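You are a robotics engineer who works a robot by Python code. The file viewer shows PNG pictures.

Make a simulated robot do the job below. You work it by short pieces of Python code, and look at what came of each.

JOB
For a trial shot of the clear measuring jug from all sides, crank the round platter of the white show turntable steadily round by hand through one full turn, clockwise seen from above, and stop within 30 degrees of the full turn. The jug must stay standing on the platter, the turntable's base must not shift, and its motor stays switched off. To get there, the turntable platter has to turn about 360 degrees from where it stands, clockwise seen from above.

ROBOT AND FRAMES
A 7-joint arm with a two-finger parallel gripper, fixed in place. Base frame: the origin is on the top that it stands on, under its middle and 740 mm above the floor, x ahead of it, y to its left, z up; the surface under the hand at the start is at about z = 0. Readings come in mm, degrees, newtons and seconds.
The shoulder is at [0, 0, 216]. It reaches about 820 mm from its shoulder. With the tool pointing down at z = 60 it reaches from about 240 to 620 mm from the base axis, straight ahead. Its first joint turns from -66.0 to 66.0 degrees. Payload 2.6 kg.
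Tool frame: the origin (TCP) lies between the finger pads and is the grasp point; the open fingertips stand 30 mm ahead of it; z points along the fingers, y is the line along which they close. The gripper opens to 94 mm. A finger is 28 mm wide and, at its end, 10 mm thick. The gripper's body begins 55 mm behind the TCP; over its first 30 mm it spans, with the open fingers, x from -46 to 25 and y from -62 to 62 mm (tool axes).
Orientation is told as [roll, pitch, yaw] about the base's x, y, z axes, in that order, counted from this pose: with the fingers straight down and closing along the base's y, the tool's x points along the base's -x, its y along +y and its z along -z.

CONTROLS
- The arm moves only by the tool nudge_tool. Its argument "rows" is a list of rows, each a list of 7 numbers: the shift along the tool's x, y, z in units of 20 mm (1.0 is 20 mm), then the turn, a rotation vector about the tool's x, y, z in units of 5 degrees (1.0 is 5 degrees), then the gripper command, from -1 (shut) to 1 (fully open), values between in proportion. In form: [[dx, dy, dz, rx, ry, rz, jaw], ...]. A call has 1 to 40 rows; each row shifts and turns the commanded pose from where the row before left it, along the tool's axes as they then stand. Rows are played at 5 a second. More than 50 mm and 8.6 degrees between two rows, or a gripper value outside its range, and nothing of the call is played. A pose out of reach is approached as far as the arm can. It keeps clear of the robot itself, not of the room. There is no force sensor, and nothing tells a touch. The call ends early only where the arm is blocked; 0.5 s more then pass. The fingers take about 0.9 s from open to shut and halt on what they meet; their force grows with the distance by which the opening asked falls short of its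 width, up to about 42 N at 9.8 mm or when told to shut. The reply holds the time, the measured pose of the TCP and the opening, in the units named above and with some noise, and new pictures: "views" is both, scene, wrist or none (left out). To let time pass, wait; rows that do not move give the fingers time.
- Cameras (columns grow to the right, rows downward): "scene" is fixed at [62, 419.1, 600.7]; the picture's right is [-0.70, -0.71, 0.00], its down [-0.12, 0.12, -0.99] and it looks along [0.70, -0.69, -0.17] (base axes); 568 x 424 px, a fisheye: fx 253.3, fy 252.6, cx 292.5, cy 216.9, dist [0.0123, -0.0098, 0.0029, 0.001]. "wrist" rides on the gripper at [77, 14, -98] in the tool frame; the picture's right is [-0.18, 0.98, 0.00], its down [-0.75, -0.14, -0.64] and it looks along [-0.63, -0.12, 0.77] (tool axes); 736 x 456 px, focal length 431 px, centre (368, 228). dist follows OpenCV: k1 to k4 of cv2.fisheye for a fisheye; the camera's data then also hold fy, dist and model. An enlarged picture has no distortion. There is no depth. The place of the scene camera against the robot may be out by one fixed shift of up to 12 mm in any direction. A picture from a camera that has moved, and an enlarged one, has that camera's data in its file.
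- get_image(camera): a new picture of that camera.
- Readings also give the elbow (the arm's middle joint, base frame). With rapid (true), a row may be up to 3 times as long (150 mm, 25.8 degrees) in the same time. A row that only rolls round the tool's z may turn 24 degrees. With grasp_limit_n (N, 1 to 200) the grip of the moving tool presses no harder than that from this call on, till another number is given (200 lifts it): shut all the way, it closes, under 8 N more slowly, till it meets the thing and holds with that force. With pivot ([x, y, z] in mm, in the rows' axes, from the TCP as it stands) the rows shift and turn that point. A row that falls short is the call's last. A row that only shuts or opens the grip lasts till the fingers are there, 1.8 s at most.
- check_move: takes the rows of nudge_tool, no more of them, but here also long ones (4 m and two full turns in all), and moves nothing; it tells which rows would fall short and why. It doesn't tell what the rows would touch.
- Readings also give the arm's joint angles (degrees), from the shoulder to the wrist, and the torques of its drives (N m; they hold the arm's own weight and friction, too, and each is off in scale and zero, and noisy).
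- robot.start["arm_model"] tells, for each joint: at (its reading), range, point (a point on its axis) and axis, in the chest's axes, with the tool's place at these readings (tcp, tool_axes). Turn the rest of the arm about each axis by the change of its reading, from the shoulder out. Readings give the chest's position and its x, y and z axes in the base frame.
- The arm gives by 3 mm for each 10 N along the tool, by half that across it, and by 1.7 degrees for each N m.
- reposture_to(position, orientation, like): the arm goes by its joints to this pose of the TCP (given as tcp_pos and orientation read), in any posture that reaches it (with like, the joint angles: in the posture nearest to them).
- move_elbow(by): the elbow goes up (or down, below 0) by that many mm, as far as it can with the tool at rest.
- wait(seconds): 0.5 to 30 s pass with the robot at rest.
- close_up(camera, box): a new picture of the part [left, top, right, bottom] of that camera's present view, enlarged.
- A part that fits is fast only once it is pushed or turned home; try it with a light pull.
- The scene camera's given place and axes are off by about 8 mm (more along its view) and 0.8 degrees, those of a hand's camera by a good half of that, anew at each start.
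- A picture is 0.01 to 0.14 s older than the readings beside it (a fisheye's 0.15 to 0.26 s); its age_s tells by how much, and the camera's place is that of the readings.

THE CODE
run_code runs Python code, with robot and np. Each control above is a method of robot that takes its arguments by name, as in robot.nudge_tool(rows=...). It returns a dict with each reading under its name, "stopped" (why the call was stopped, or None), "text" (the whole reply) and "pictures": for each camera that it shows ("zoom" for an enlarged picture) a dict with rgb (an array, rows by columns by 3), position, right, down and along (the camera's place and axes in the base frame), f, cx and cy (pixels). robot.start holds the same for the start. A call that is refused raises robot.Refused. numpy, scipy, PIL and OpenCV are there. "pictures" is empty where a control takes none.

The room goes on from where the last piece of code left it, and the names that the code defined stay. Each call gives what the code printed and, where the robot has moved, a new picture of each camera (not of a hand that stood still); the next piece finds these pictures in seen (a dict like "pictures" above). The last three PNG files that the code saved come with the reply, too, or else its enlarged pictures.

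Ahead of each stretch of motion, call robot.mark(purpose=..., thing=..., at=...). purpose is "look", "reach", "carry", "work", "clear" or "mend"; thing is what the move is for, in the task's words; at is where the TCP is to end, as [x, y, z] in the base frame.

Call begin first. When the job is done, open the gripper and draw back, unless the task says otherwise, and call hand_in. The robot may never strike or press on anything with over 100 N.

Request:
begin()

```text
The code runs in /workdir/runs/start0.
time: 0.0
tcp_pos: [331.3, -25.5, 252.3]
orientation: [0.0, 0.0, 0.0]
grip_width: 94.0
joint angles: [4.0, 0.4, -0.4, 108.6, -24.3, 84.2, -28.7]
joint torques: [-0.1, -6.09, 0.32, -5.0, -0.01, 0.03, 0.06]
elbow: [32.0, -1.1, 526.8]
chest position: [0.5, -0.6, 216.4]
chest axes: [[1.0, -0.0004, 0.0], [0.0004, 1.0, 0.0], [0.0, 0.0, 1.0]]
at 0 s; pictures: scene, wrist
```

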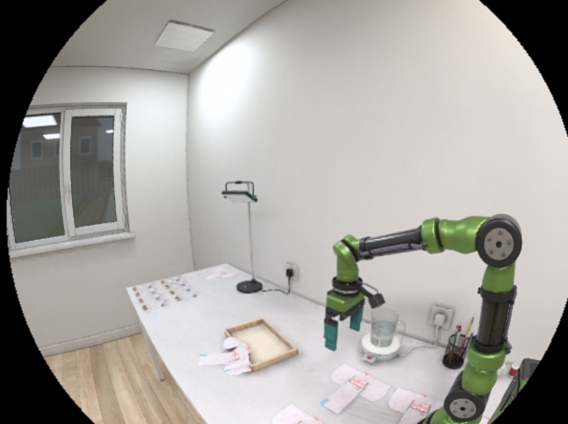

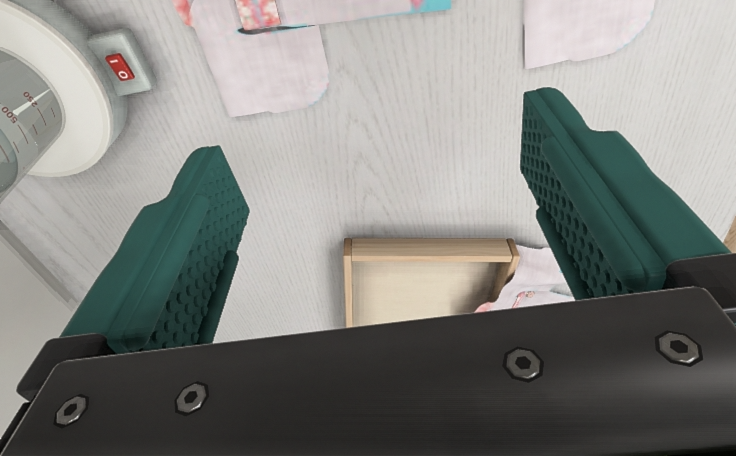

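```python
print(robot.start.keys())
print(robot.start['text'])
print(robot.start['arm_model'])
for k,v in robot.start['pictures'].items():
    print(k,{a:b for a,b in v.items() if a!='rgb'})
r=robot.close_up(camera='scene',box=[340,290,440,380])
print(r['text'])
print({a:b for a,b in r['pictures']['zoom'].items() if a!='rgb'})
z1=r['pictures']['zoom']
r=robot.close_up(camera='wrist',box=[0,0,240,220])
z2=r['pictures']['zoom']
print({a:b for a,b in r['pictures']['zoom'].items() if a!='rgb'})
```

```text
dict_keys(['stopped', 'text', 'time', 'tcp_pos', 'orientation', 'grip_width', 'joint angles', 'joint torques', 'elbow', 'chest position', 'chest axes', 'pictures', 'arm_model'])
time: 0.0
tcp_pos: [331.3, -25.5, 252.3]
orientation: [0.0, 0.0, 0.0]
grip_width: 94.0
joint angles: [4.0, 0.4, -0.4, 108.6, -24.3, 84.2, -28.7]
joint torques: [-0.1, -6.09, 0.32, -5.0, -0.01, 0.03, 0.06]
elbow: [32.0, -1.1, 526.8]
chest position: [0.5, -0.6, 216.4]
chest axes: [[1.0, -0.0004, 0.0], [0.0004, 1.0, 0.0], [0.0, 0.0, 1.0]]
{'at': [3.99, 0.4, -0.44, 108.59, -24.33, 84.24, -28.74], 'range': [[-64.0, 64.0], [-84.0, 118.0], [-147.0, 147.0], [2.0, 147.0], [-164.0, 164.0], [-164.0, 164.0], [-172.0, 172.0]], 'point': [[0.0, 0.0, -116.0], [0.0, 0.0, 0.0], [0.6, 0.0, 93.0], [29.8, -2.3, 309.8], [132.4, -10.2, 303.8], [331.1, -25.6, 235.2], [331.1, -25.6, 170.2]], 'axis': [[0.0, 0.0, -1.0], [0.0696, 0.9976, 0.0], [0.0069, -0.0005, 1.0], [0.0772, 0.997, -0.0001], [0.9428, -0.0731, -0.3254], [0.4168, 0.7591, -0.5001], [0.0001, 0.0001, -1.0]], 'slides': [False, False, False, False, False, False, False], 'tcp': [331.1, -25.6, 35.2], 'tool_axes': [[-1.0, 0.0004, -0.0001], [0.0004, 1.0, 0.0001], [0.0001, 0.0001, -1.0]]}
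scene {'position': array([ 62. , 419.1, 600.7]), 'right': array([-0.7028, -0.7114,  0.    ]), 'down': array([-0.1192,  0.1178, -0.9859]), 'along': array([ 0.7013, -0.6928, -0.1676]), 'f': 253.3, 'cx': 292.5, 'cy': 216.9, 'fy': 252.6, 'dist': array([ 0.0123, -0.0098,  0.0029,  0.001 ]), 'model': 'fisheye', 'age_s': 0.256}
wrist {'position': array([255.7, -10.7, 350.6]), 'right': array([1.846e-01, 9.829e-01, 3.000e-04]), 'down': array([ 0.7531, -0.1416,  0.6424]), 'along': array([ 0.6314, -0.1185, -0.7664]), 'f': 431.0, 'cx': 368.0, 'cy': 228.0, 'age_s': 0.093}
3.80 times; it has an f, cx and cy of its own
{'position': array([ 62. , 419.1, 600.7]), 'right': array([-0.7028, -0.7114,  0.    ]), 'down': array([-0.1192,  0.1178, -0.9859]), 'along': array([ 0.7013, -0.6928, -0.1676]), 'f': 962.3, 'cx': -187.9, 'cy': -280.0, 'age_s': 0.256}
{'position': array([255.7, -10.7, 350.6]), 'right': array([1.846e-01, 9.829e-01, 3.000e-04]), 'down': array([ 0.7531, -0.1416,  0.6424]), 'along': array([ 0.6314, -0.1185, -0.7664]), 'f': 893.4, 'cx': 762.8, 'cy': 472.6, 'age_s': 0.093}
at 0 s; pictures: 002_zoom.png, 003_zoom.png
```

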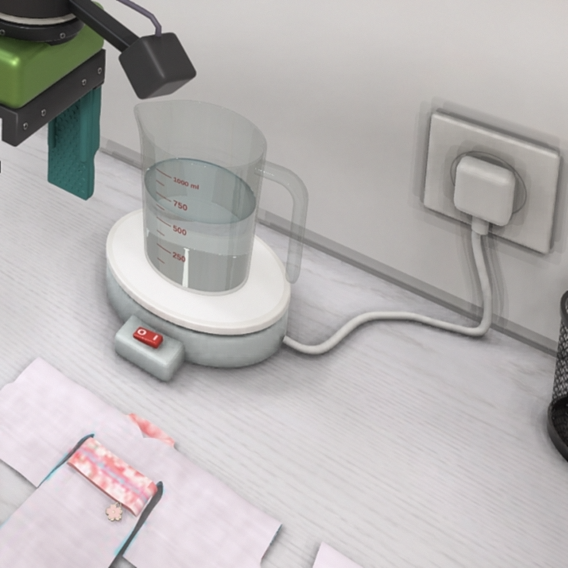

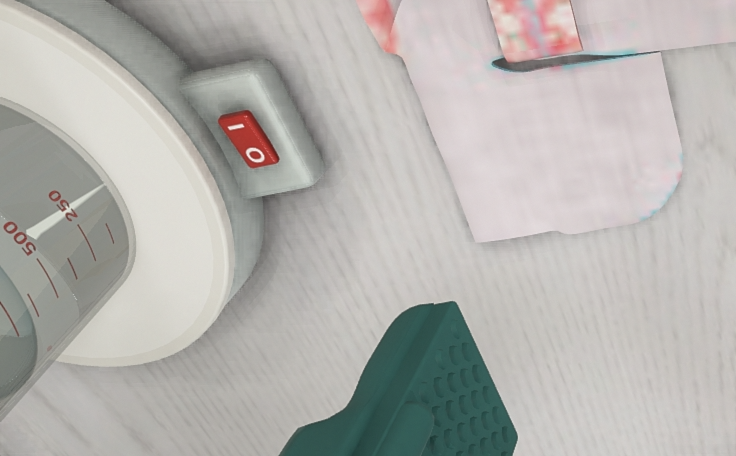

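```python
from PIL import Image
r=robot.close_up(camera='scene',box=[352,300,416,370])
z3=r['pictures']['zoom']; print({a:b for a,b in z3.items() if a!='rgb'}, z3['rgb'].shape)
r=robot.close_up(camera='scene',box=[290,250,510,424])
z4=r['pictures']['zoom']; print({a:b for a,b in z4.items() if a!='rgb'}, z4['rgb'].shape)
r=robot.close_up(camera='wrist',box=[0,0,160,340])
z5=r['pictures']['zoom']; print({a:b for a,b in z5.items() if a!='rgb'}, z5['rgb'].shape)
```

```text
{'position': array([ 62. , 419.1, 600.7]), 'right': array([-0.7028, -0.7114,  0.    ]), 'down': array([-0.1192,  0.1178, -0.9859]), 'along': array([ 0.7013, -0.6928, -0.1676]), 'f': 1370.0, 'cx': -305.9, 'cy': -475.8, 'age_s': 0.256} (568, 568, 3)
{'position': array([ 62. , 419.1, 600.7]), 'right': array([-0.7028, -0.7114,  0.    ]), 'down': array([-0.1192,  0.1178, -0.9859]), 'along': array([ 0.7013, -0.6928, -0.1676]), 'f': 263.3, 'cx': 3.2, 'cy': 3.2, 'age_s': 0.256} (568, 568, 3)
{'position': array([255.7, -10.7, 350.6]), 'right': array([1.846e-01, 9.829e-01, 3.000e-04]), 'down': array([ 0.7531, -0.1416,  0.6424]), 'along': array([ 0.6314, -0.1185, -0.7664]), 'f': 578.1, 'cx': 493.6, 'cy': 305.8, 'age_s': 0.093} (456, 736, 3)
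at 0 s; pictures: 004_zoom.png, 005_zoom.png, 006_zoom.png
```

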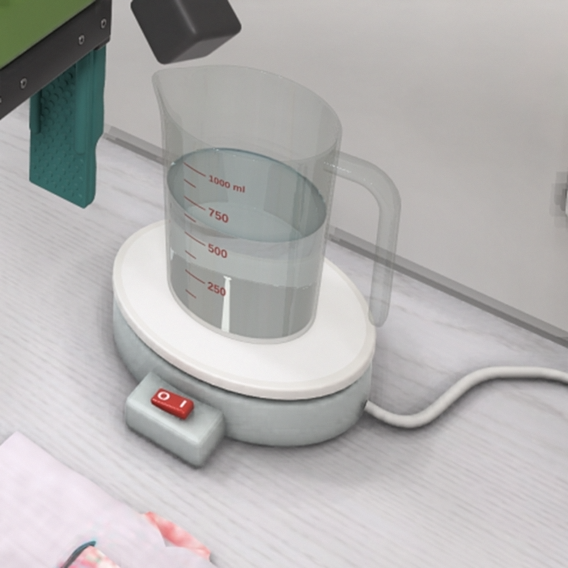

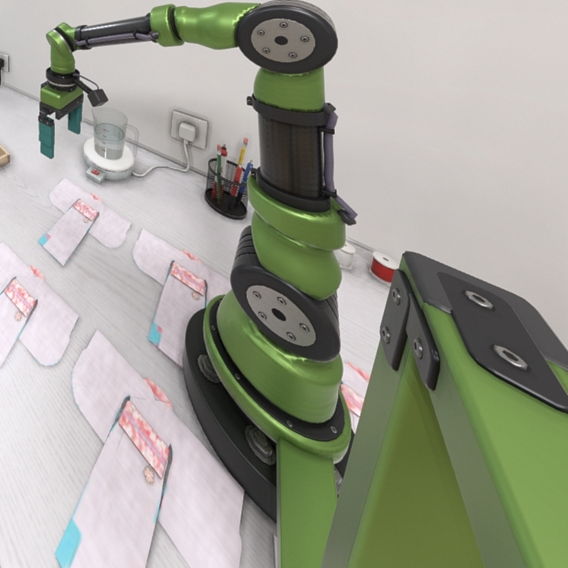

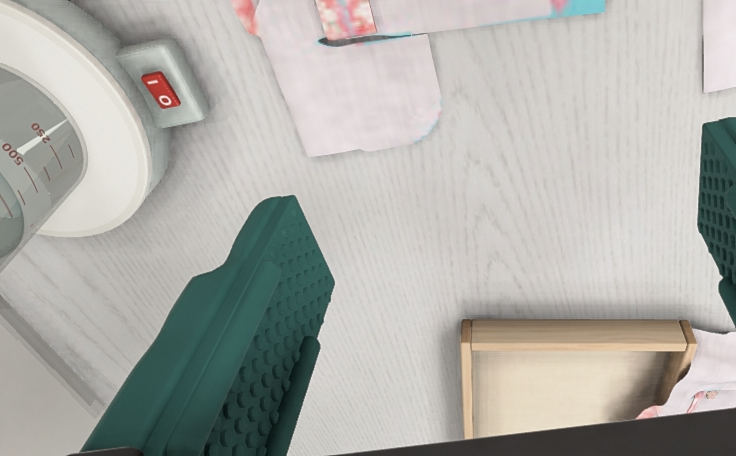

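```python
def ray(p,u,v):
    d=p['along']+p['right']*(u-p['cx'])/p['f']+p['down']*(v-p['cy'])/p['f']
    return np.array(p['position'],float), d/np.linalg.norm(d)
def onz(p,u,v,z):
    o,d=ray(p,u,v); return o+d*(z-o[2])/d[2]
def proj(p,X):
    X=np.asarray(X,float)-p['position']
    w=X@p['along']
    return np.stack([p['cx']+p['f']*(X@p['right'])/w,p['cy']+p['f']*(X@p['down'])/w],-1)
def tri(rs):
    A=np.zeros((3,3));b=np.zeros(3)
    for o,d in rs:
        M=np.eye(3)-np.outer(d,d);A+=M;b+=M@o
    X=np.linalg.solve(A,b)
    return X,[np.linalg.norm(np.cross(X-o,d)) for o,d in rs]
print(tri([ray(z3,163,396),ray(z2,255,155)]))
print(tri([ray(z3,184,404),ray(z2,236,127)]))
def up(p,box,s,name):
    im=Image.fromarray(p['rgb']).crop(box); im=im.resize((im.width*s,im.height*s),Image.BICUBIC); im.save(name)
up(z3,(90,190,410,480),3,'a.png')
up(z2,(0,0,350,400),2,'b.png')
up(z3,(120,40,420,360),3,'c.png')
```

```text
(array([ 347.66712756, -226.60536481,    5.93026002]), [np.float64(2.636918577936903), np.float64(2.6369185779368567)])
(array([ 335.43374093, -225.30159592,    9.93389512]), [np.float64(2.4798536380853027), np.float64(2.4798536380854497)])
at 0 s; pictures: a.png, b.png, c.png
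```

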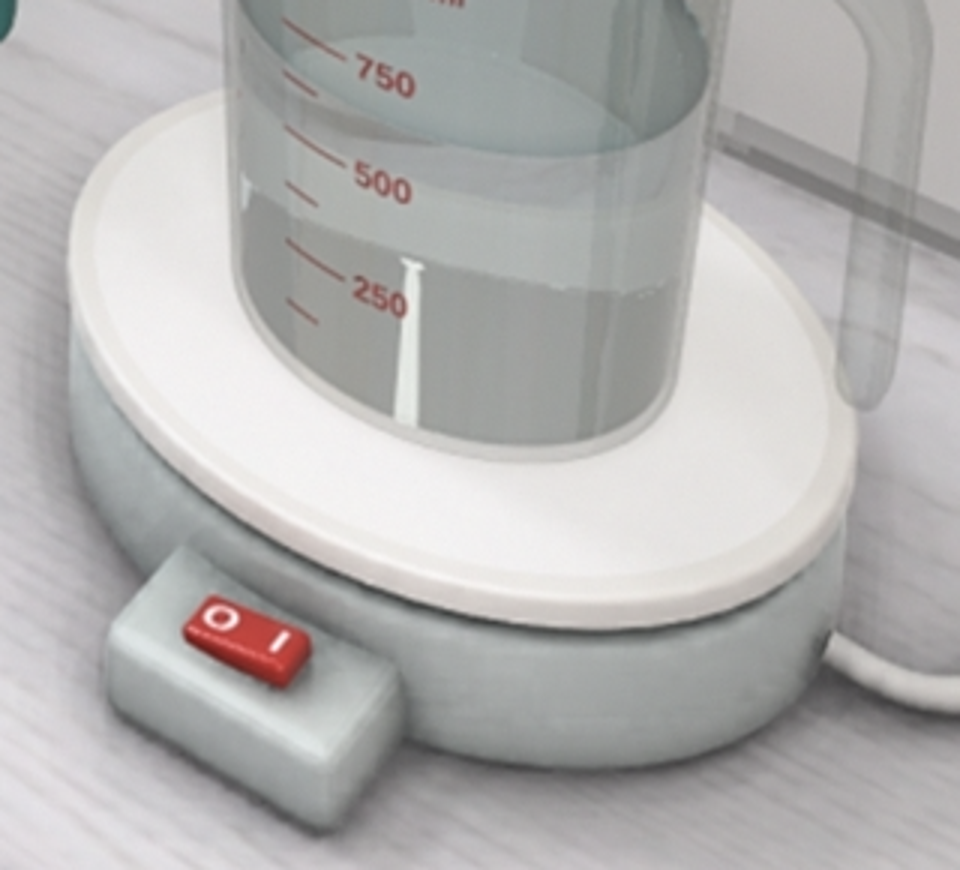

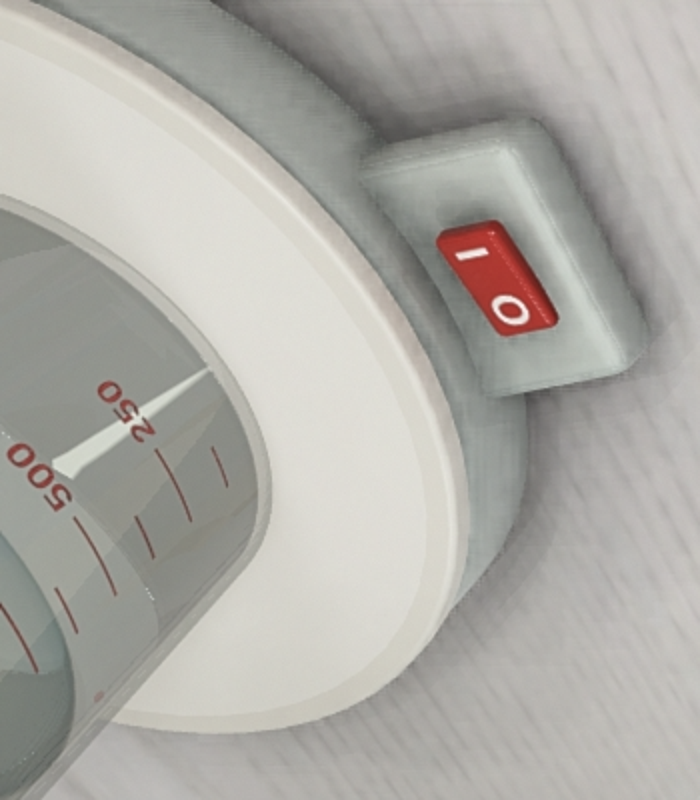

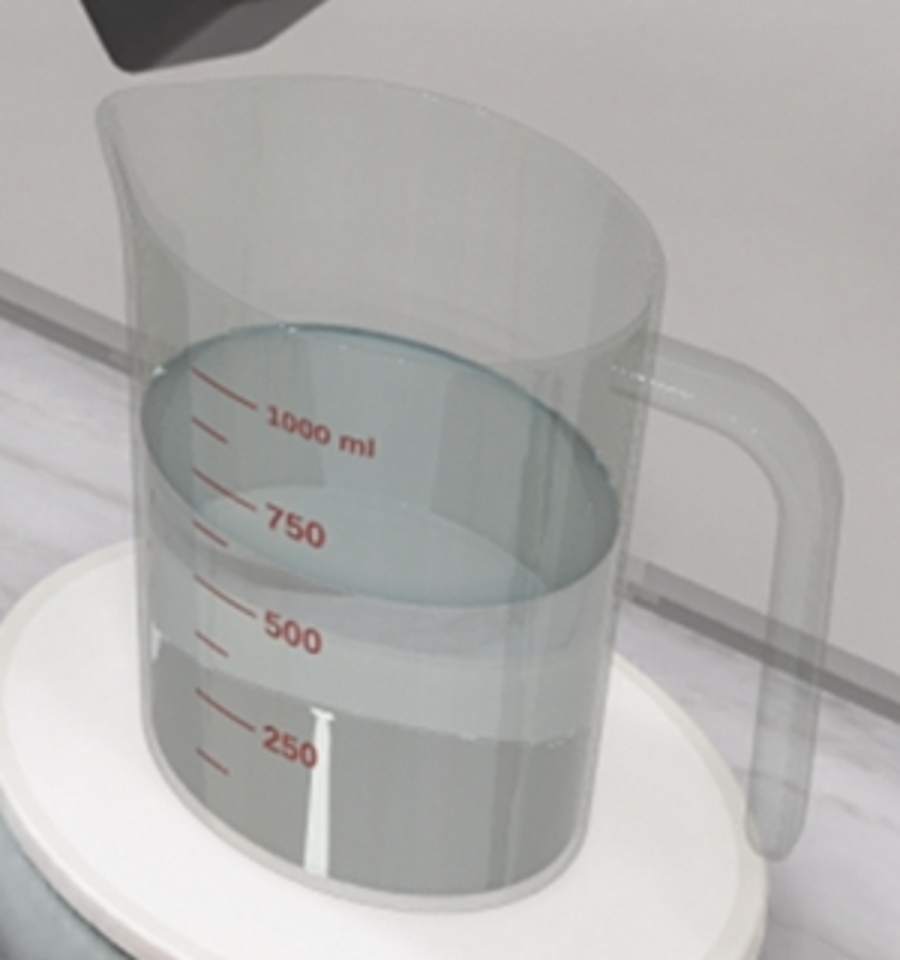

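```python
from scipy.optimize import least_squares
def circfit(P):
    P=np.array(P)[:,:2]
    A=np.c_[2*P,np.ones(len(P))]; s=np.linalg.lstsq(A,(P**2).sum(1),rcond=None)[0]
    c=s[:2];R=np.sqrt(s[2]+c@c)
    return np.round(c,1),round(R,1),np.round(np.std(np.linalg.norm(P-c,axis=1)),2)
w_in=np.array([(150,708),(250,712),(330,690),(400,620),(425,540),(420,450),(385,365),(320,270),(230,180),(130,105),(20,45)])/2
w_base=np.array([(215,0),(290,60),(370,140),(527,420),(523,490),(500,550)])/2
w_jug=np.array([(0,193),(70,228),(150,290),(215,365),(260,440),(272,500)])/2
s_in=np.array([(215,112),(130,170),(95,240),(110,330),(180,425),(300,510),(450,570),(600,588),(720,568),(800,510),(830,430),(800,335),(720,240)])/3+[90,190]
s_base=np.array([(80,470),(130,570),(420,742),(520,763),(620,768),(720,748),(800,695)])/3+[90,190]
s_jug=np.array([(240,300),(290,365),(370,420),(460,455),(540,462),(620,445),(670,405)])/3+[90,190]
for z in (0,3):
    print('base',z,circfit([onz(z2,*q,z) for q in w_base]),circfit([onz(z3,*q,z) for q in s_base]))
for z in (30,35,40,45,50,55):
    print(z,circfit([onz(z2,*q,z) for q in w_in]),circfit([onz(z3,*q,z) for q in s_in]),'jug',circfit([onz(z2,*q,z) for q in w_jug]),circfit([onz(z3,*q,z) for q in s_jug]))
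# wall/table edge
for q in [(100,147),(270,220),(400,277),(540,340)]:
    print('table edge scene',onz(z1,*q,0))
for q in [(0,300),(50,358),(100,412)]:
    print('table edge wrist',onz(z5,*q,0))
up(z5,(0,200,200,456),4,'a.png')
up(z1,(250,80,568,400),3,'b.png')
```

```text
base 0 (array([ 337. , -309.6]), np.float64(74.9), np.float64(0.77)) (array([ 340.6, -294.9]), np.float64(69.2), np.float64(0.72))
base 3 (array([ 336.3, -307. ]), np.float64(74.3), np.float64(0.76)) (array([ 339.2, -291.4]), np.float64(68.9), np.float64(0.72))
30 (array([ 338.7, -309.1]), np.float64(68.1), np.float64(0.38)) (array([ 340.9, -298.1]), np.float64(65.2), np.float64(0.53)) jug (array([ 340.1, -317.7]), np.float64(46.6), np.float64(0.23)) (array([ 342.9, -302.6]), np.float64(40.1), np.float64(0.26))
35 (array([ 337.4, -304.4]), np.float64(67.0), np.float64(0.37)) (array([ 338.5, -291.8]), np.float64(64.7), np.float64(0.53)) jug (array([ 338.8, -312.9]), np.float64(45.9), np.float64(0.23)) (array([ 340.5, -296.3]), np.float64(39.7), np.float64(0.26))
40 (array([ 336.1, -299.8]), np.float64(66.0), np.float64(0.37)) (array([ 336. , -285.5]), np.float64(64.1), np.float64(0.52)) jug (array([ 337.5, -308.1]), np.float64(45.1), np.float64(0.23)) (array([ 338., -290.]), np.float64(39.4), np.float64(0.26))
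45 (array([ 334.8, -295.1]), np.float64(64.9), np.float64(0.36)) (array([ 333.6, -279.2]), np.float64(63.5), np.float64(0.52)) jug (array([ 336.2, -303.4]), np.float64(44.4), np.float64(0.22)) (array([ 335.6, -283.7]), np.float64(39.0), np.float64(0.25))
50 (array([ 333.5, -290.5]), np.float64(63.9), np.float64(0.36)) (array([ 331.2, -272.9]), np.float64(62.9), np.float64(0.52)) jug (array([ 334.9, -298.6]), np.float64(43.7), np.float64(0.22)) (array([ 333.1, -277.4]), np.float64(38.7), np.float64(0.25))
55 (array([ 332.2, -285.8]), np.float64(62.8), np.float64(0.35)) (array([ 328.7, -266.7]), np.float64(62.4), np.float64(0.51)) jug (array([ 333.6, -293.8]), np.float64(43.0), np.float64(0.22)) (array([ 330.6, -271. ]), np.float64(38.3), np.float64(0.25))
table edge scene [ 496.97867146 -428.09869855    0.        ]
table edge scene [ 331.43786962 -438.04672741    0.        ]
table edge scene [ 227.12724957 -442.76501495    0.        ]
table edge scene [ 131.50569595 -445.14338009    0.        ]
table edge wrist [ 467.13306404 -444.38498131    0.        ]
table edge wrist [ 531.65353346 -448.81414384    0.        ]
table edge wrist [ 603.85198752 -450.56148385    0.        ]
at 0 s; pictures: a.png, b.png
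```

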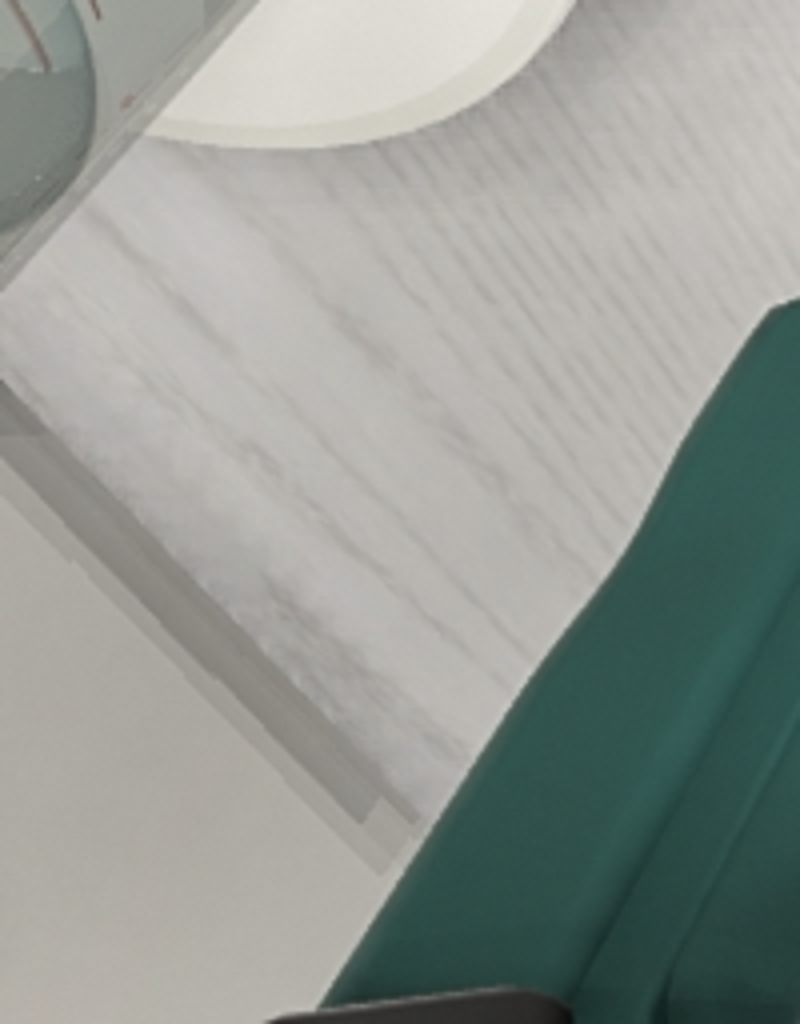

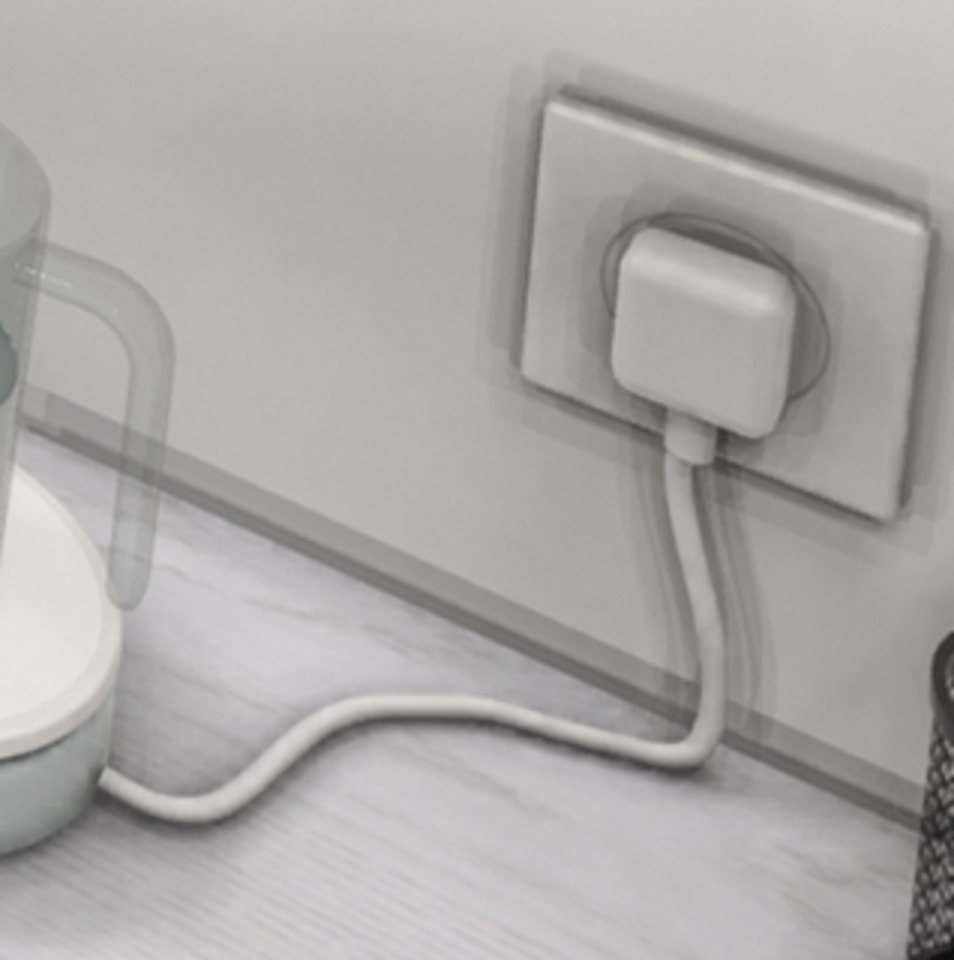

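```python
s_top=np.array([(300,75),(420,92),(520,130),(610,195),(660,260),(650,315),(600,348),(520,362),(400,352),(300,328),(200,275)])/3+[120,40]
for z in (130,140,150,160,170):
    print(z,circfit([onz(z3,*q,z) for q in s_top]), 'spout',onz(z3,100/3+120,105/3+40,z).round(1))
s_w=np.array([(300,323),(420,345),(520,395),(600,470),(618,520),(580,580),(480,605),(350,592),(240,550),(160,470),(143,410),(190,352)])/3+[120,40]
for z in (80,90,100,110):
    print('water',z,circfit([onz(z3,*q,z) for q in s_w]))
def ony(p,u,v,y):
    o,d=ray(p,u,v); return o+d*(y-o[1])/d[1]
for y in (-280,-295,-310):
    print(y,[ony(z3,q[0]/3+120,q[1]/3+40,y).round(0) for q in [(843,490),(778,860),(665,335),(760,372)]])
# socket
for q in [(548,97),(928,222),(890,522),(522,378)]:
    print('socket',ony(z1,q[0]/3+250,q[1]/3+80,-450).round(0))
for q in [(640,235),(795,290),(765,438),(613,375)]:
    print('plug',ony(z1,q[0]/3+250,q[1]/3+80,-425).round(0))
r=robot.close_up(camera='scene',box=[310,225,410,355])
z6=r['pictures']['zoom']; print({a:b for a,b in z6.items() if a!='rgb'})
```

```text
130 (array([ 353.8, -323.7]), np.float64(47.5), np.float64(0.77)) spout [ 410.7 -318.6  130. ]
140 (array([ 347.6, -308. ]), np.float64(46.5), np.float64(0.75)) spout [ 403.3 -302.9  140. ]
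150 (array([ 341.4, -292.2]), np.float64(45.5), np.float64(0.73)) spout [ 395.9 -287.3  150. ]
160 (array([ 335.2, -276.4]), np.float64(44.5), np.float64(0.72)) spout [ 388.5 -271.6  160. ]
170 (array([ 329. , -260.6]), np.float64(43.4), np.float64(0.7)) spout [ 381.1 -255.9  170. ]
water 80 (array([ 351.3, -319.8]), np.float64(42.8), np.float64(0.76))
water 90 (array([ 345.8, -305.6]), np.float64(41.9), np.float64(0.74))
water 100 (array([ 340.2, -291.4]), np.float64(41.1), np.float64(0.73))
water 110 (array([ 334.7, -277.2]), np.float64(40.3), np.float64(0.72))
-280 [array([ 257., -280.,  143.]), array([ 262., -280.,   69.]), array([ 287., -280.,  157.]), array([ 272., -280.,  157.])]
-295 [array([ 261., -295.,  133.]), array([ 266., -295.,   58.]), array([ 292., -295.,  147.]), array([ 276., -295.,  148.])]
-310 [array([ 266., -310.,  123.]), array([ 270., -310.,   46.]), array([ 297., -310.,  138.]), array([ 281., -310.,  138.])]
socket [ 219. -450.  152.]
socket [ 136. -450.  154.]
socket [ 135. -450.   70.]
socket [ 217. -450.   68.]
plug [ 191. -425.  136.]
plug [ 158. -425.  137.]
plug [ 160. -425.   94.]
plug [ 193. -425.   95.]
{'position': array([ 62. , 419.1, 600.7]), 'right': array([-0.7028, -0.7114,  0.    ]), 'down': array([-0.1192,  0.1178, -0.9859]), 'along': array([ 0.7013, -0.6928, -0.1676]), 'f': 903.7, 'cx': -0.8, 'cy': -29.2, 'age_s': 0.256}
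at 0 s; pictures: 007_zoom.png
```

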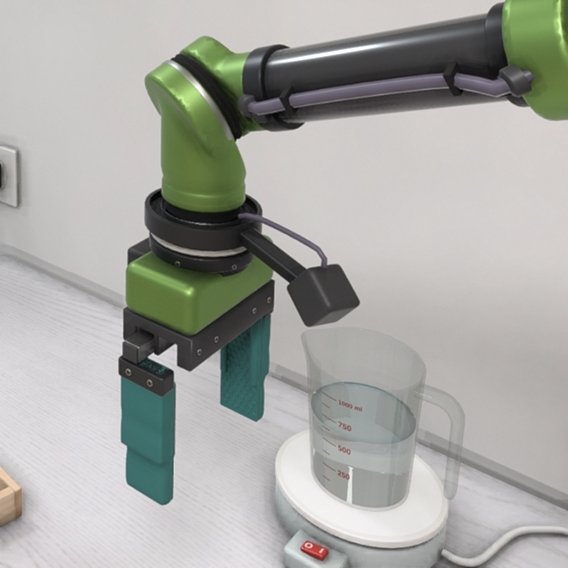

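```python
import cv2
from scipy.spatial.transform import Rotation as Rot
R0=np.diag([-1.,1,-1])
def Rof(o): return Rot.from_euler('xyz',o,degrees=True).as_matrix()@R0
def oof(R): return Rot.from_matrix(R@R0.T).as_euler('xyz',degrees=True)
r=robot.close_up(camera='scene',box=[320,280,384,354]); z7=r['pictures']['zoom']
r=robot.close_up(camera='scene',box=[320,228,384,300]); z8=r['pictures']['zoom']
P0=np.array(robot.start['tcp_pos']);Rs=Rof(robot.start['orientation'])
def boxedges(x,y,z):
    import itertools
    V=list(itertools.product(x,y,z));E=[]
    for i,a in enumerate(V):
        for b in V[i+1:]:
            if sum(p!=q for p,q in zip(a,b))==1:E.append((a,b))
    return E
def draw(p,E,P,R,s=2,name='a.png',col=(255,0,0)):
    im=cv2.resize(p['rgb'],None,fx=s,fy=s,interpolation=cv2.INTER_CUBIC)
    for a,b in E:
        q=(proj(p,np.array([P+R@np.array(a),P+R@np.array(b)]))+0.5)*s-0.5
        cv2.line(im,tuple(np.round(q[0]).astype(int).tolist()),tuple(np.round(q[1]).astype(int).tolist()),col,1,cv2.LINE_AA)
    Image.fromarray(im).save(name)
def ring(r,z,n=36,c=(0,0)):
    t=np.linspace(0,2*np.pi,n+1);V=[(c[0]+r*np.cos(a),c[1]+r*np.sin(a),z) for a in t]
    return list(zip(V[:-1],V[1:]))
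E=boxedges((-46,25),(-62,62),(-85,-55))+boxedges((-14,14),(47,57),(-55,30))+boxedges((-14,14),(-57,-47),(-55,30))+ring(40,-135)+ring(40,-200)
draw(z7,E,P0,Rs,2,'a.png');draw(z8,E,P0,Rs,2,'b.png')
draw(robot.start['pictures']['wrist'],E[12:36],P0,Rs,2,'c.png')
```

```text
at 0 s; pictures: a.png, b.png, c.png
```

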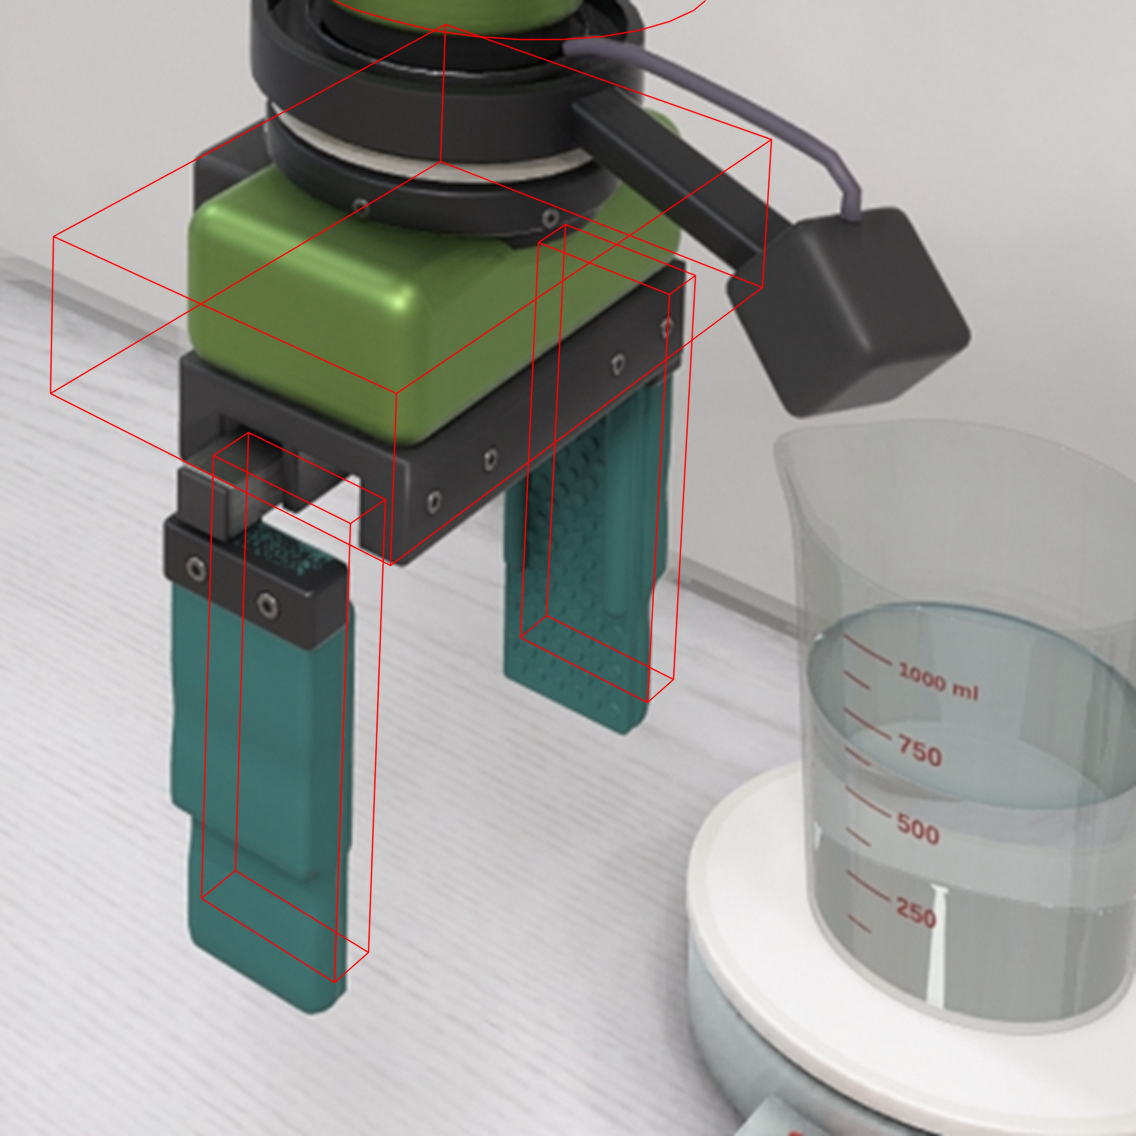

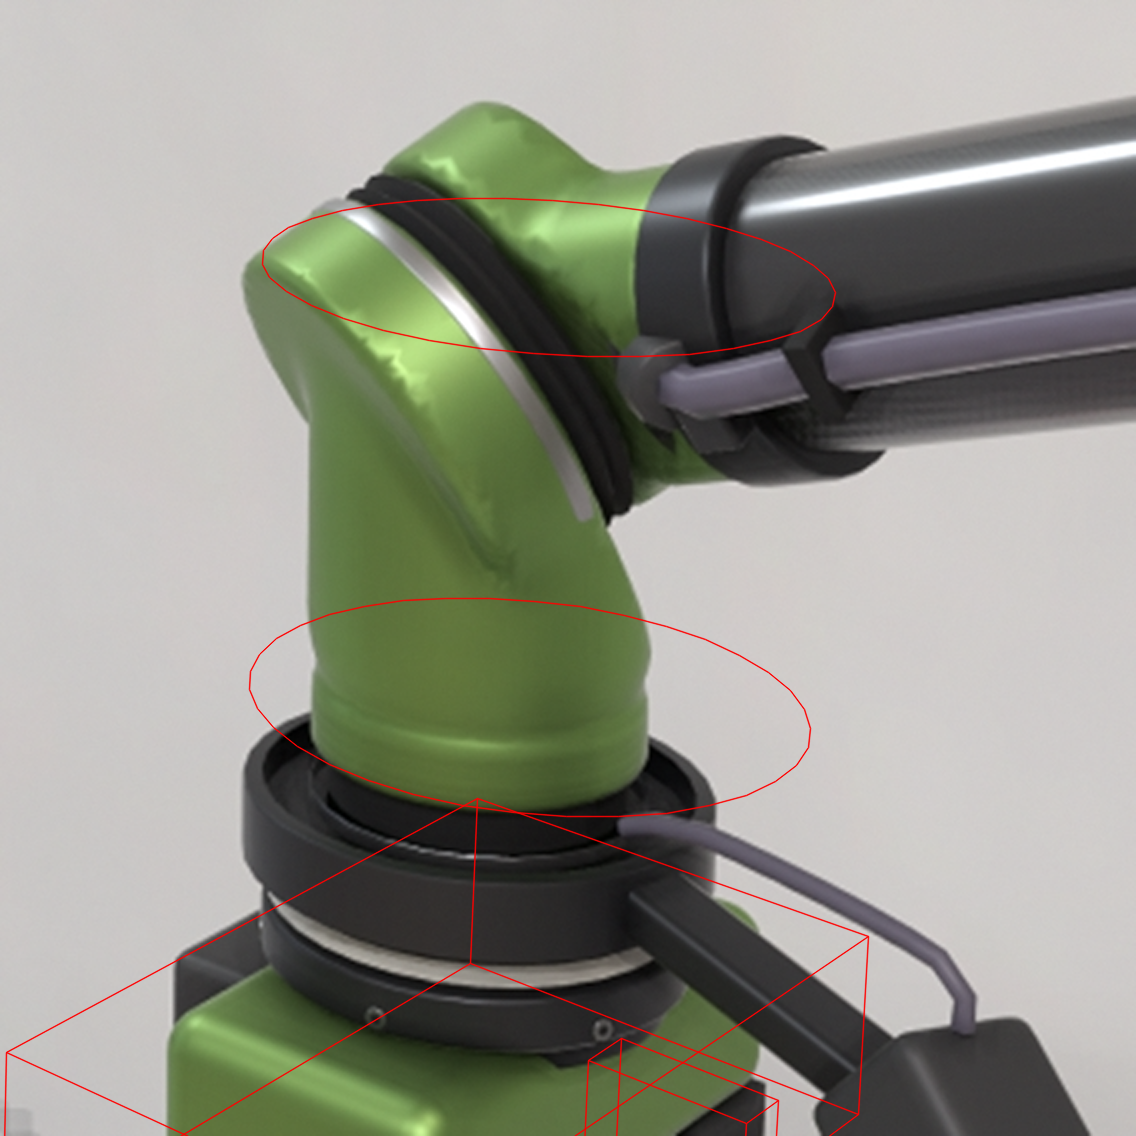

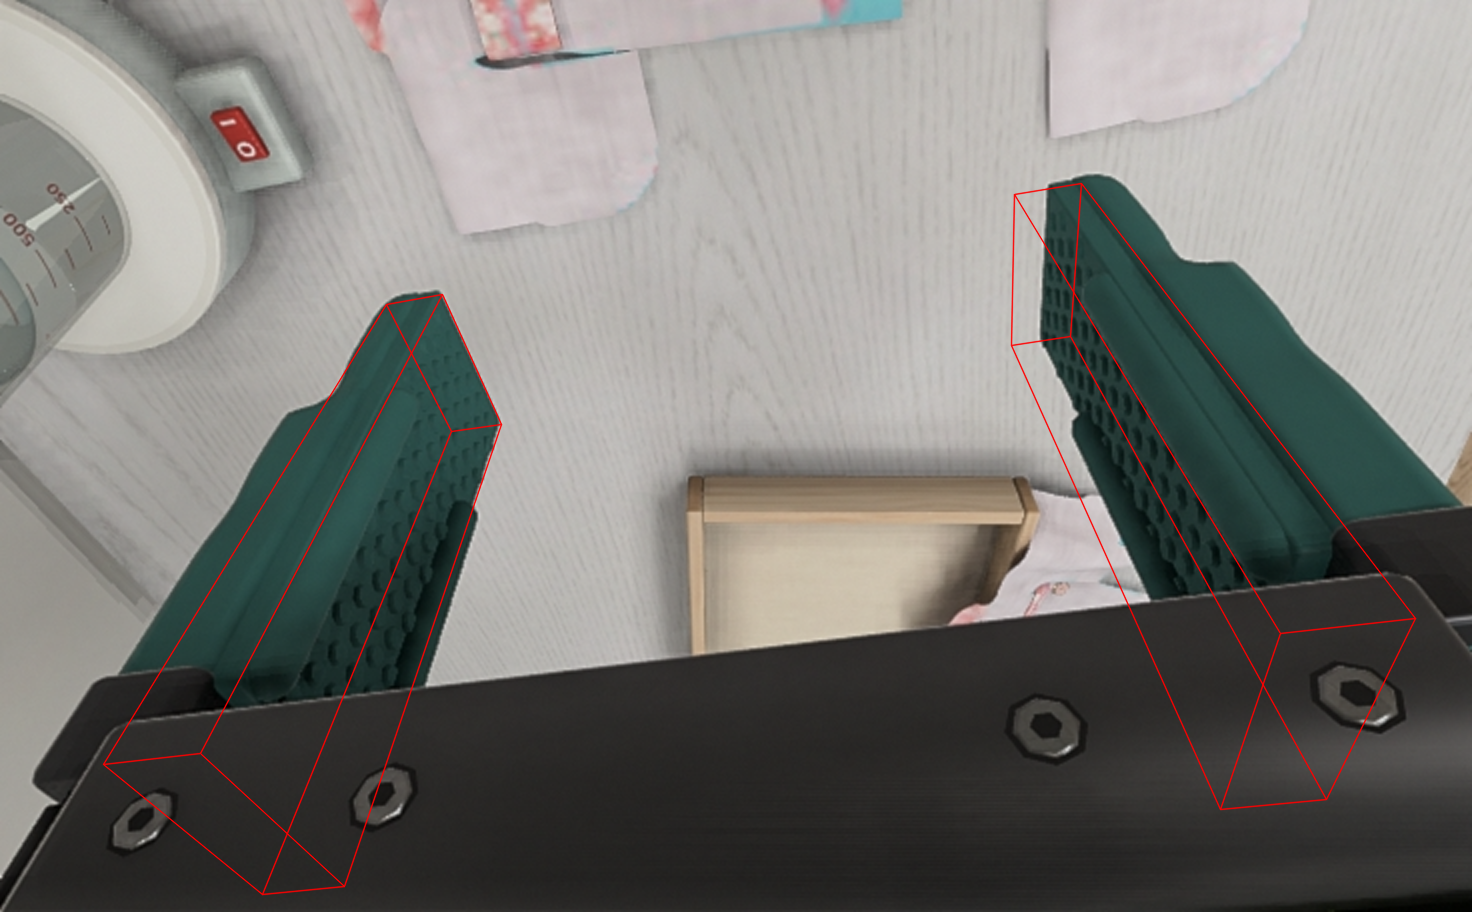

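```python
AM=robot.start['arm_model']; CH=np.array([0,0,216.5])
def fk(q):
    R=np.eye(3);t=np.zeros(3);pts=[]
    for i in range(7):
        p=np.array(AM['point'][i]);a=np.array(AM['axis'][i]);a=a/np.linalg.norm(a)
        pts.append(R@p+t+CH)
        Ri=Rot.from_rotvec(a*np.radians(q[i]-AM['at'][i])).as_matrix()
        t=t+R@(p-Ri@p);R=R@Ri
    return R@np.array(AM['tcp'])+t+CH,R@np.array(AM['tool_axes']).T,pts
def ik(P,R,q0,w=0.02):
    def f(q):
        p,r,_=fk(q)
        return np.r_[p-P,200*Rot.from_matrix(r@R.T).as_rotvec(),w*(q-q0)]
    return least_squares(f,np.array(q0,float)).x
def Rz(a): return Rot.from_euler('z',a,degrees=True).as_matrix()
def Ry(a): return Rot.from_euler('y',a,degrees=True).as_matrix()
def pose(C,phi,ra,h,tilt,psi=0):
    # fingertip-face centre at radius ra, height h; hand leans outward by tilt; psi: roll about own axis
    R=Rz(phi)@Ry(tilt)@Rz(psi)@R0
    tip=np.array([C[0]+ra*np.cos(np.radians(phi)),C[1]+ra*np.sin(np.radians(phi)),h])
    return tip-30*R[:,2],R
def rows_of(poses,P,R,jaw):
    rows=[]
    for k,(p,r) in enumerate(poses):
        d=R.T@(p-P)/20; rv=Rot.from_matrix(R.T@r).as_rotvec(degrees=True)/5
        rows.append([*map(float,d),*map(float,rv),float(jaw[k] if hasattr(jaw,'__len__') else jaw)]);P,R=p,r
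    return rows
C=(338,-303)
q=np.array(AM['at'])
from scipy.spatial.transform import Slerp
pe,re=pose(C,105,68,34,8)
sl=Slerp([0,1],Rot.from_matrix([Rs,re]))
ap=[(P0+(pe-P0)*s,sl(s).as_matrix()) for s in np.linspace(0,1,9)[1:]]
for p,r in ap: q=ik(p,r,q)
for phi in range(105,-260,-15):
    p,r=pose(C,phi,68,34,8); q=ik(p,r,q)
    if (phi-105)%30==0: print(phi,q.round(0),fk(q)[2][3].round(0),fk(q)[2][5].round(0))
ps=ap+[pose(C,phi,68,34,8) for phi in np.linspace(105,-255,31)[1:]]
print(robot.check_move(rows=rows_of(ps,P0,Rs,-1))['text'])
```

```text
105 [  35.   25.    2.  116.  -21.   39. -139.] [129. -90. 485.] [ 312. -206.  262.]
75 [  25.   31.   -6.  105.  -20.   49. -112.] [166. -81. 467.] [ 364. -206.  262.]
45 [ 21.  39. -12.  92. -17.  61. -91.] [201. -84. 439.] [ 409. -232.  262.]
15 [ 22.  47. -17.  78. -13.  73. -73.] [225. -98. 407.] [ 435. -277.  262.]
-15 [ 25.  54. -23.  67.  -8.  83. -55.] [ 236. -121.  380.] [ 435. -329.  262.]
-45 [ 28.  56. -28.  64.  -2.  87. -36.] [ 234. -139.  368.] [ 409. -374.  262.]
-75 [ 29.  55. -34.  69.   7.  86. -15.] [ 227. -144.  374.] [ 364. -400.  262.]
-105 [ 27.  52. -42.  81.  18.  81.   5.] [ 222. -131.  391.] [ 312. -400.  262.]
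-135 [ 20.  49. -50.  94.  29.  75.  26.] [ 222. -103.  408.] [ 267. -374.  262.]
-165 [  9.  47. -60. 108.  39.  70.  49.] [230. -60. 418.] [ 241. -329.  262.]
-195 [ -5.  50. -71. 117.  48.  68.  76.] [245.  -3. 409.] [ 241. -277.  262.]
-225 [-18.  58. -79. 120.  53.  72. 108.] [262.  58. 375.] [ 267. -232.  262.]
-255 [-25.  69. -85. 116.  51.  81. 143.] [275.  96. 326.] [ 312. -206.  262.]
every row is in reach
at 0 s; pictures: scene, wrist
```

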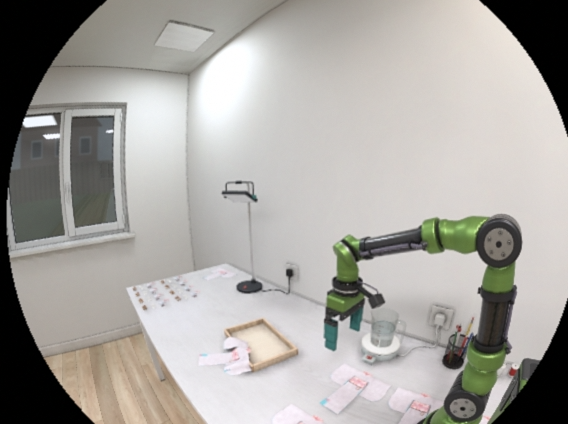

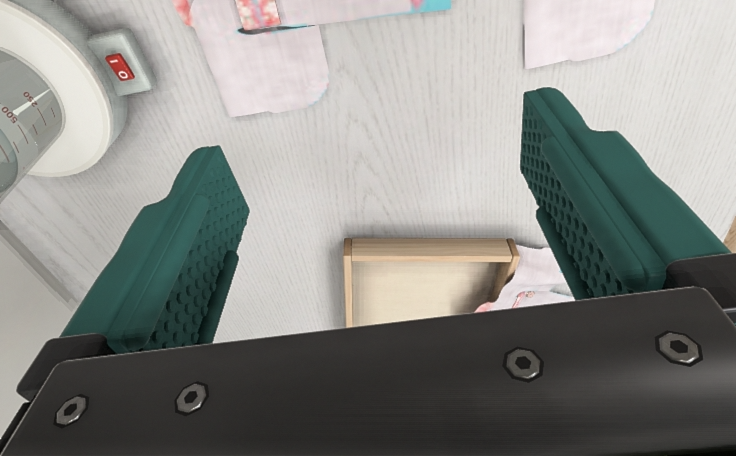

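```python
w0=robot.start['pictures']['wrist']
camT=Rs.T@(w0['position']-P0); camR=Rs.T@np.array([w0['right'],w0['down'],w0['along']]).T
print(camT,camR)
def camat(P,R):
    M=R@camR
    return dict(position=P+R@camT,right=M[:,0],down=M[:,1],along=M[:,2],f=431.,cx=368.,cy=228.)
def circ(c,r,z,n=72):
    t=np.linspace(0,2*np.pi,n+1);return np.c_[c[0]+r*np.cos(t),c[1]+r*np.sin(t),np.full(n+1,z)]
cands=[((315,-175,225),8,3),((305,-205,200),15,5),((305,-215,160),40,8),((305,-215,130),60,8),((312,-220,110),80,8),((317,-225,90),105,8)]
tiles=[]
for P,yaw,tl in cands:
    ax=np.array([-np.sin(np.radians(105)),np.cos(np.radians(105)),0])
    R=Rot.from_rotvec(ax*np.radians(tl)).as_matrix()@Rz(yaw)@R0
    c=camat(np.array(P,float),R);im=np.full((456,736,3),255,np.uint8)
    for X,col in [(circ(C,71,34),(255,0,0)),(circ(C,72,0),(0,0,0)),(circ(C,40,34),(0,0,255)),(circ(C,46,147),(0,160,255)),(np.array([[250,-447,0],[700,-447,0]]),(0,150,0))]:
        cv2.polylines(im,[np.round(proj(c,X)).astype(np.int32)],False,col,2)
    for a,b in boxedges((-14,14),(-10,10),(-55,30)):
        cv2.polylines(im,[np.round(proj(c,np.array([P+R@np.array(a),P+R@np.array(b)]))).astype(np.int32)],False,(0,100,100),1)
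    cv2.rectangle(im,(0,0),(735,455),(0,0,0),2)
    tiles.append(cv2.resize(im,(368,228),interpolation=cv2.INTER_AREA))
Image.fromarray(np.vstack([np.hstack(tiles[:3]),np.hstack(tiles[3:])])).save('a.png')
```

```text
[ 75.6  14.8 -98.3] [[-1.846e-01 -7.531e-01 -6.314e-01]
 [ 9.829e-01 -1.416e-01 -1.185e-01]
 [-3.000e-04 -6.424e-01  7.664e-01]]
at 0 s; pictures: a.png
```

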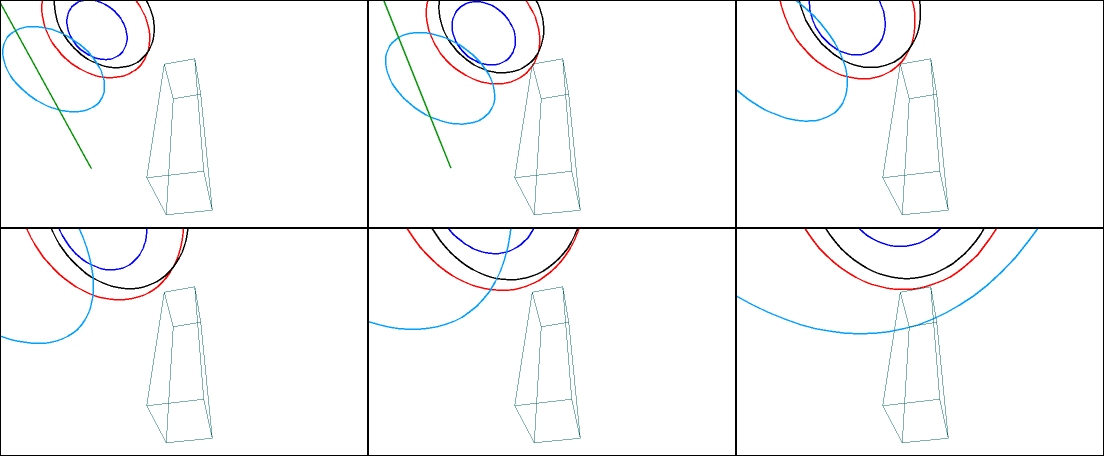

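```python
def Rway(yaw,tl,phi=105):
    ax=np.array([-np.sin(np.radians(phi)),np.cos(np.radians(phi)),0])
    return Rot.from_rotvec(ax*np.radians(tl)).as_matrix()@Rz(yaw)@R0
cmd=[P0.copy(),Rs.copy()]
log=[]
def play(poses,jaw=-1,views='both',**kw):
    rows=rows_of(poses,cmd[0],cmd[1],jaw)
    r=robot.nudge_tool(rows=rows,views=views,**kw)
    cmd[0],cmd[1]=poses[-1][0].copy(),poses[-1][1].copy()
    log.append((cmd[0].copy(),cmd[1].copy(),r))
    print(r['text']);print('cmd',cmd[0].round(1),oof(cmd[1]).round(1),'stopped',r['stopped'])
    return r
def line(P,R,n):
    s=np.linspace(0,1,n+1)[1:]; s=0.5*s+0.5*(3*s**2-2*s**3)
    sl=Slerp([0,1],Rot.from_matrix([cmd[1],R]))
    return [(cmd[0]+(np.array(P,float)-cmd[0])*a,sl(min(a,1)).as_matrix()) for a in s]
robot.mark(purpose='reach',thing='turntable platter',at=[319,-233,64])
rB=play(line((308,-190,205),Rway(15,4),8))
wB=rB['pictures']['wrist']
zB=robot.close_up(camera='wrist',box=[0,0,400,250])['pictures']['zoom']
```

```text
time: 2.0
tcp_pos: [308.4, -190.9, 202.6]
orientation: [-3.6, -0.1, 14.9]
grip_width: 0.0
joint angles: [18.6, 6.9, -12.7, 110.6, -20.5, 70.5, -64.9]
joint torques: [-0.38, -7.47, 0.04, -4.38, -0.14, -0.13, 0.1]
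elbow: [59.5, -26.7, 519.8]
joints allow a turn about the tool's z of: [240.0, -110.0]
chest position: [0.5, -0.6, 216.4]
chest axes: [[1.0, 0.0, 0.0], [0.0, 1.0, 0.0], [0.0, 0.0, 1.0]]
cmd [ 308. -190.  205.] [-4.  0. 15.] stopped None
at 2 s; pictures: scene, wrist, 013_zoom.png
```

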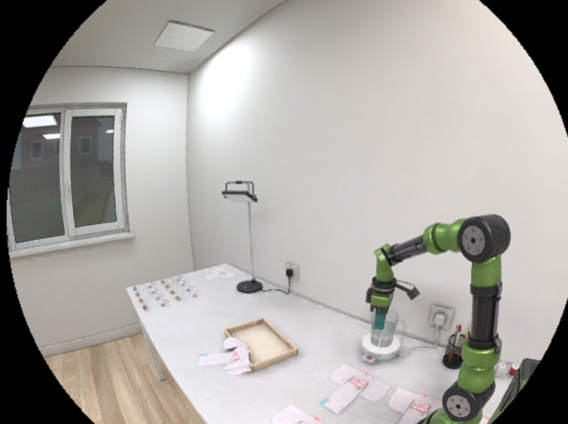

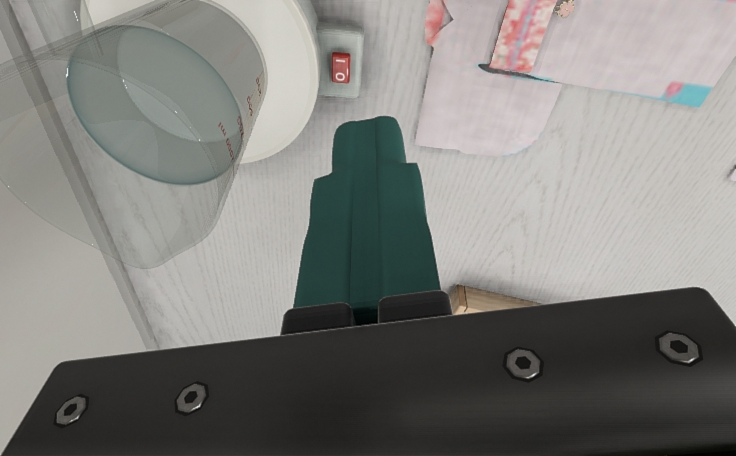

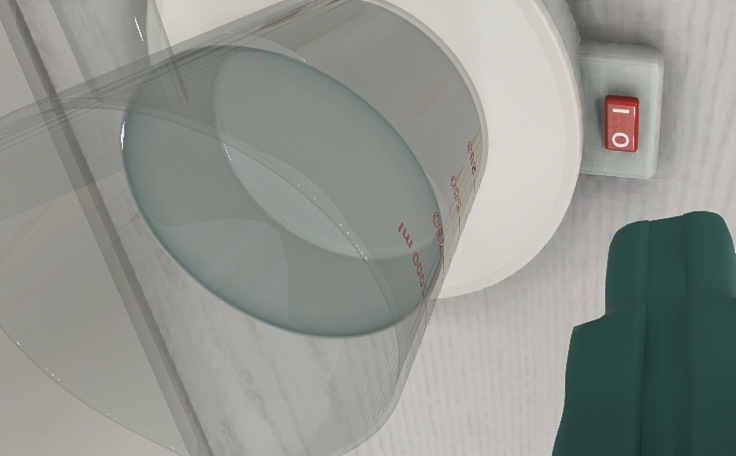

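```python
for i in range(6):
    g=robot.get_image(camera='wrist'); p=g['pictures']['wrist']
    print(g['text'][:200].replace('\n',' | '),p['position'],p['along'])
print(wB['position'],wB['along'],zB['position'])
RB=Rof(rB['orientation']);print(RB.T@(wB['position']-rB['tcp_pos']))
print(fk(rB['joint angles'])[0],oof(fk(rB['joint angles'])[1]))
zB1=robot.close_up(camera='wrist',box=[180,0,400,180])['pictures']['zoom']
sB=robot.close_up(camera='scene',box=[352,285,416,370])['pictures']['zoom']
up(zB,(0,0,736,456),2,'a.png');up(zB1,(0,0,736,456),2,'b.png');up(sB,(0,0,568,568),2,'c.png')
```

```text
taken [ 228.2 -190.6  300.9] [ 6.536e-01 -2.000e-04 -7.569e-01]
taken [ 228.2 -190.6  300.9] [ 6.536e-01 -2.000e-04 -7.569e-01]
taken [ 228.2 -190.6  300.9] [ 6.536e-01 -2.000e-04 -7.569e-01]
taken [ 228.2 -190.6  300.9] [ 6.536e-01 -2.000e-04 -7.569e-01]
taken [ 228.2 -190.6  300.9] [ 6.536e-01 -2.000e-04 -7.569e-01]
taken [ 228.2 -190.6  300.9] [ 6.536e-01 -2.000e-04 -7.569e-01]
[ 228.2 -190.6  300.9] [ 6.536e-01 -2.000e-04 -7.569e-01] [ 228.2 -190.6  300.9]
[ 77.25453802  14.68991404 -99.55381852]
[ 307.3814825  -190.26089367  203.78759324] [-3.61489696 -0.15434462 14.7606914 ]
at 2 s; pictures: a.png, b.png, c.png
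```

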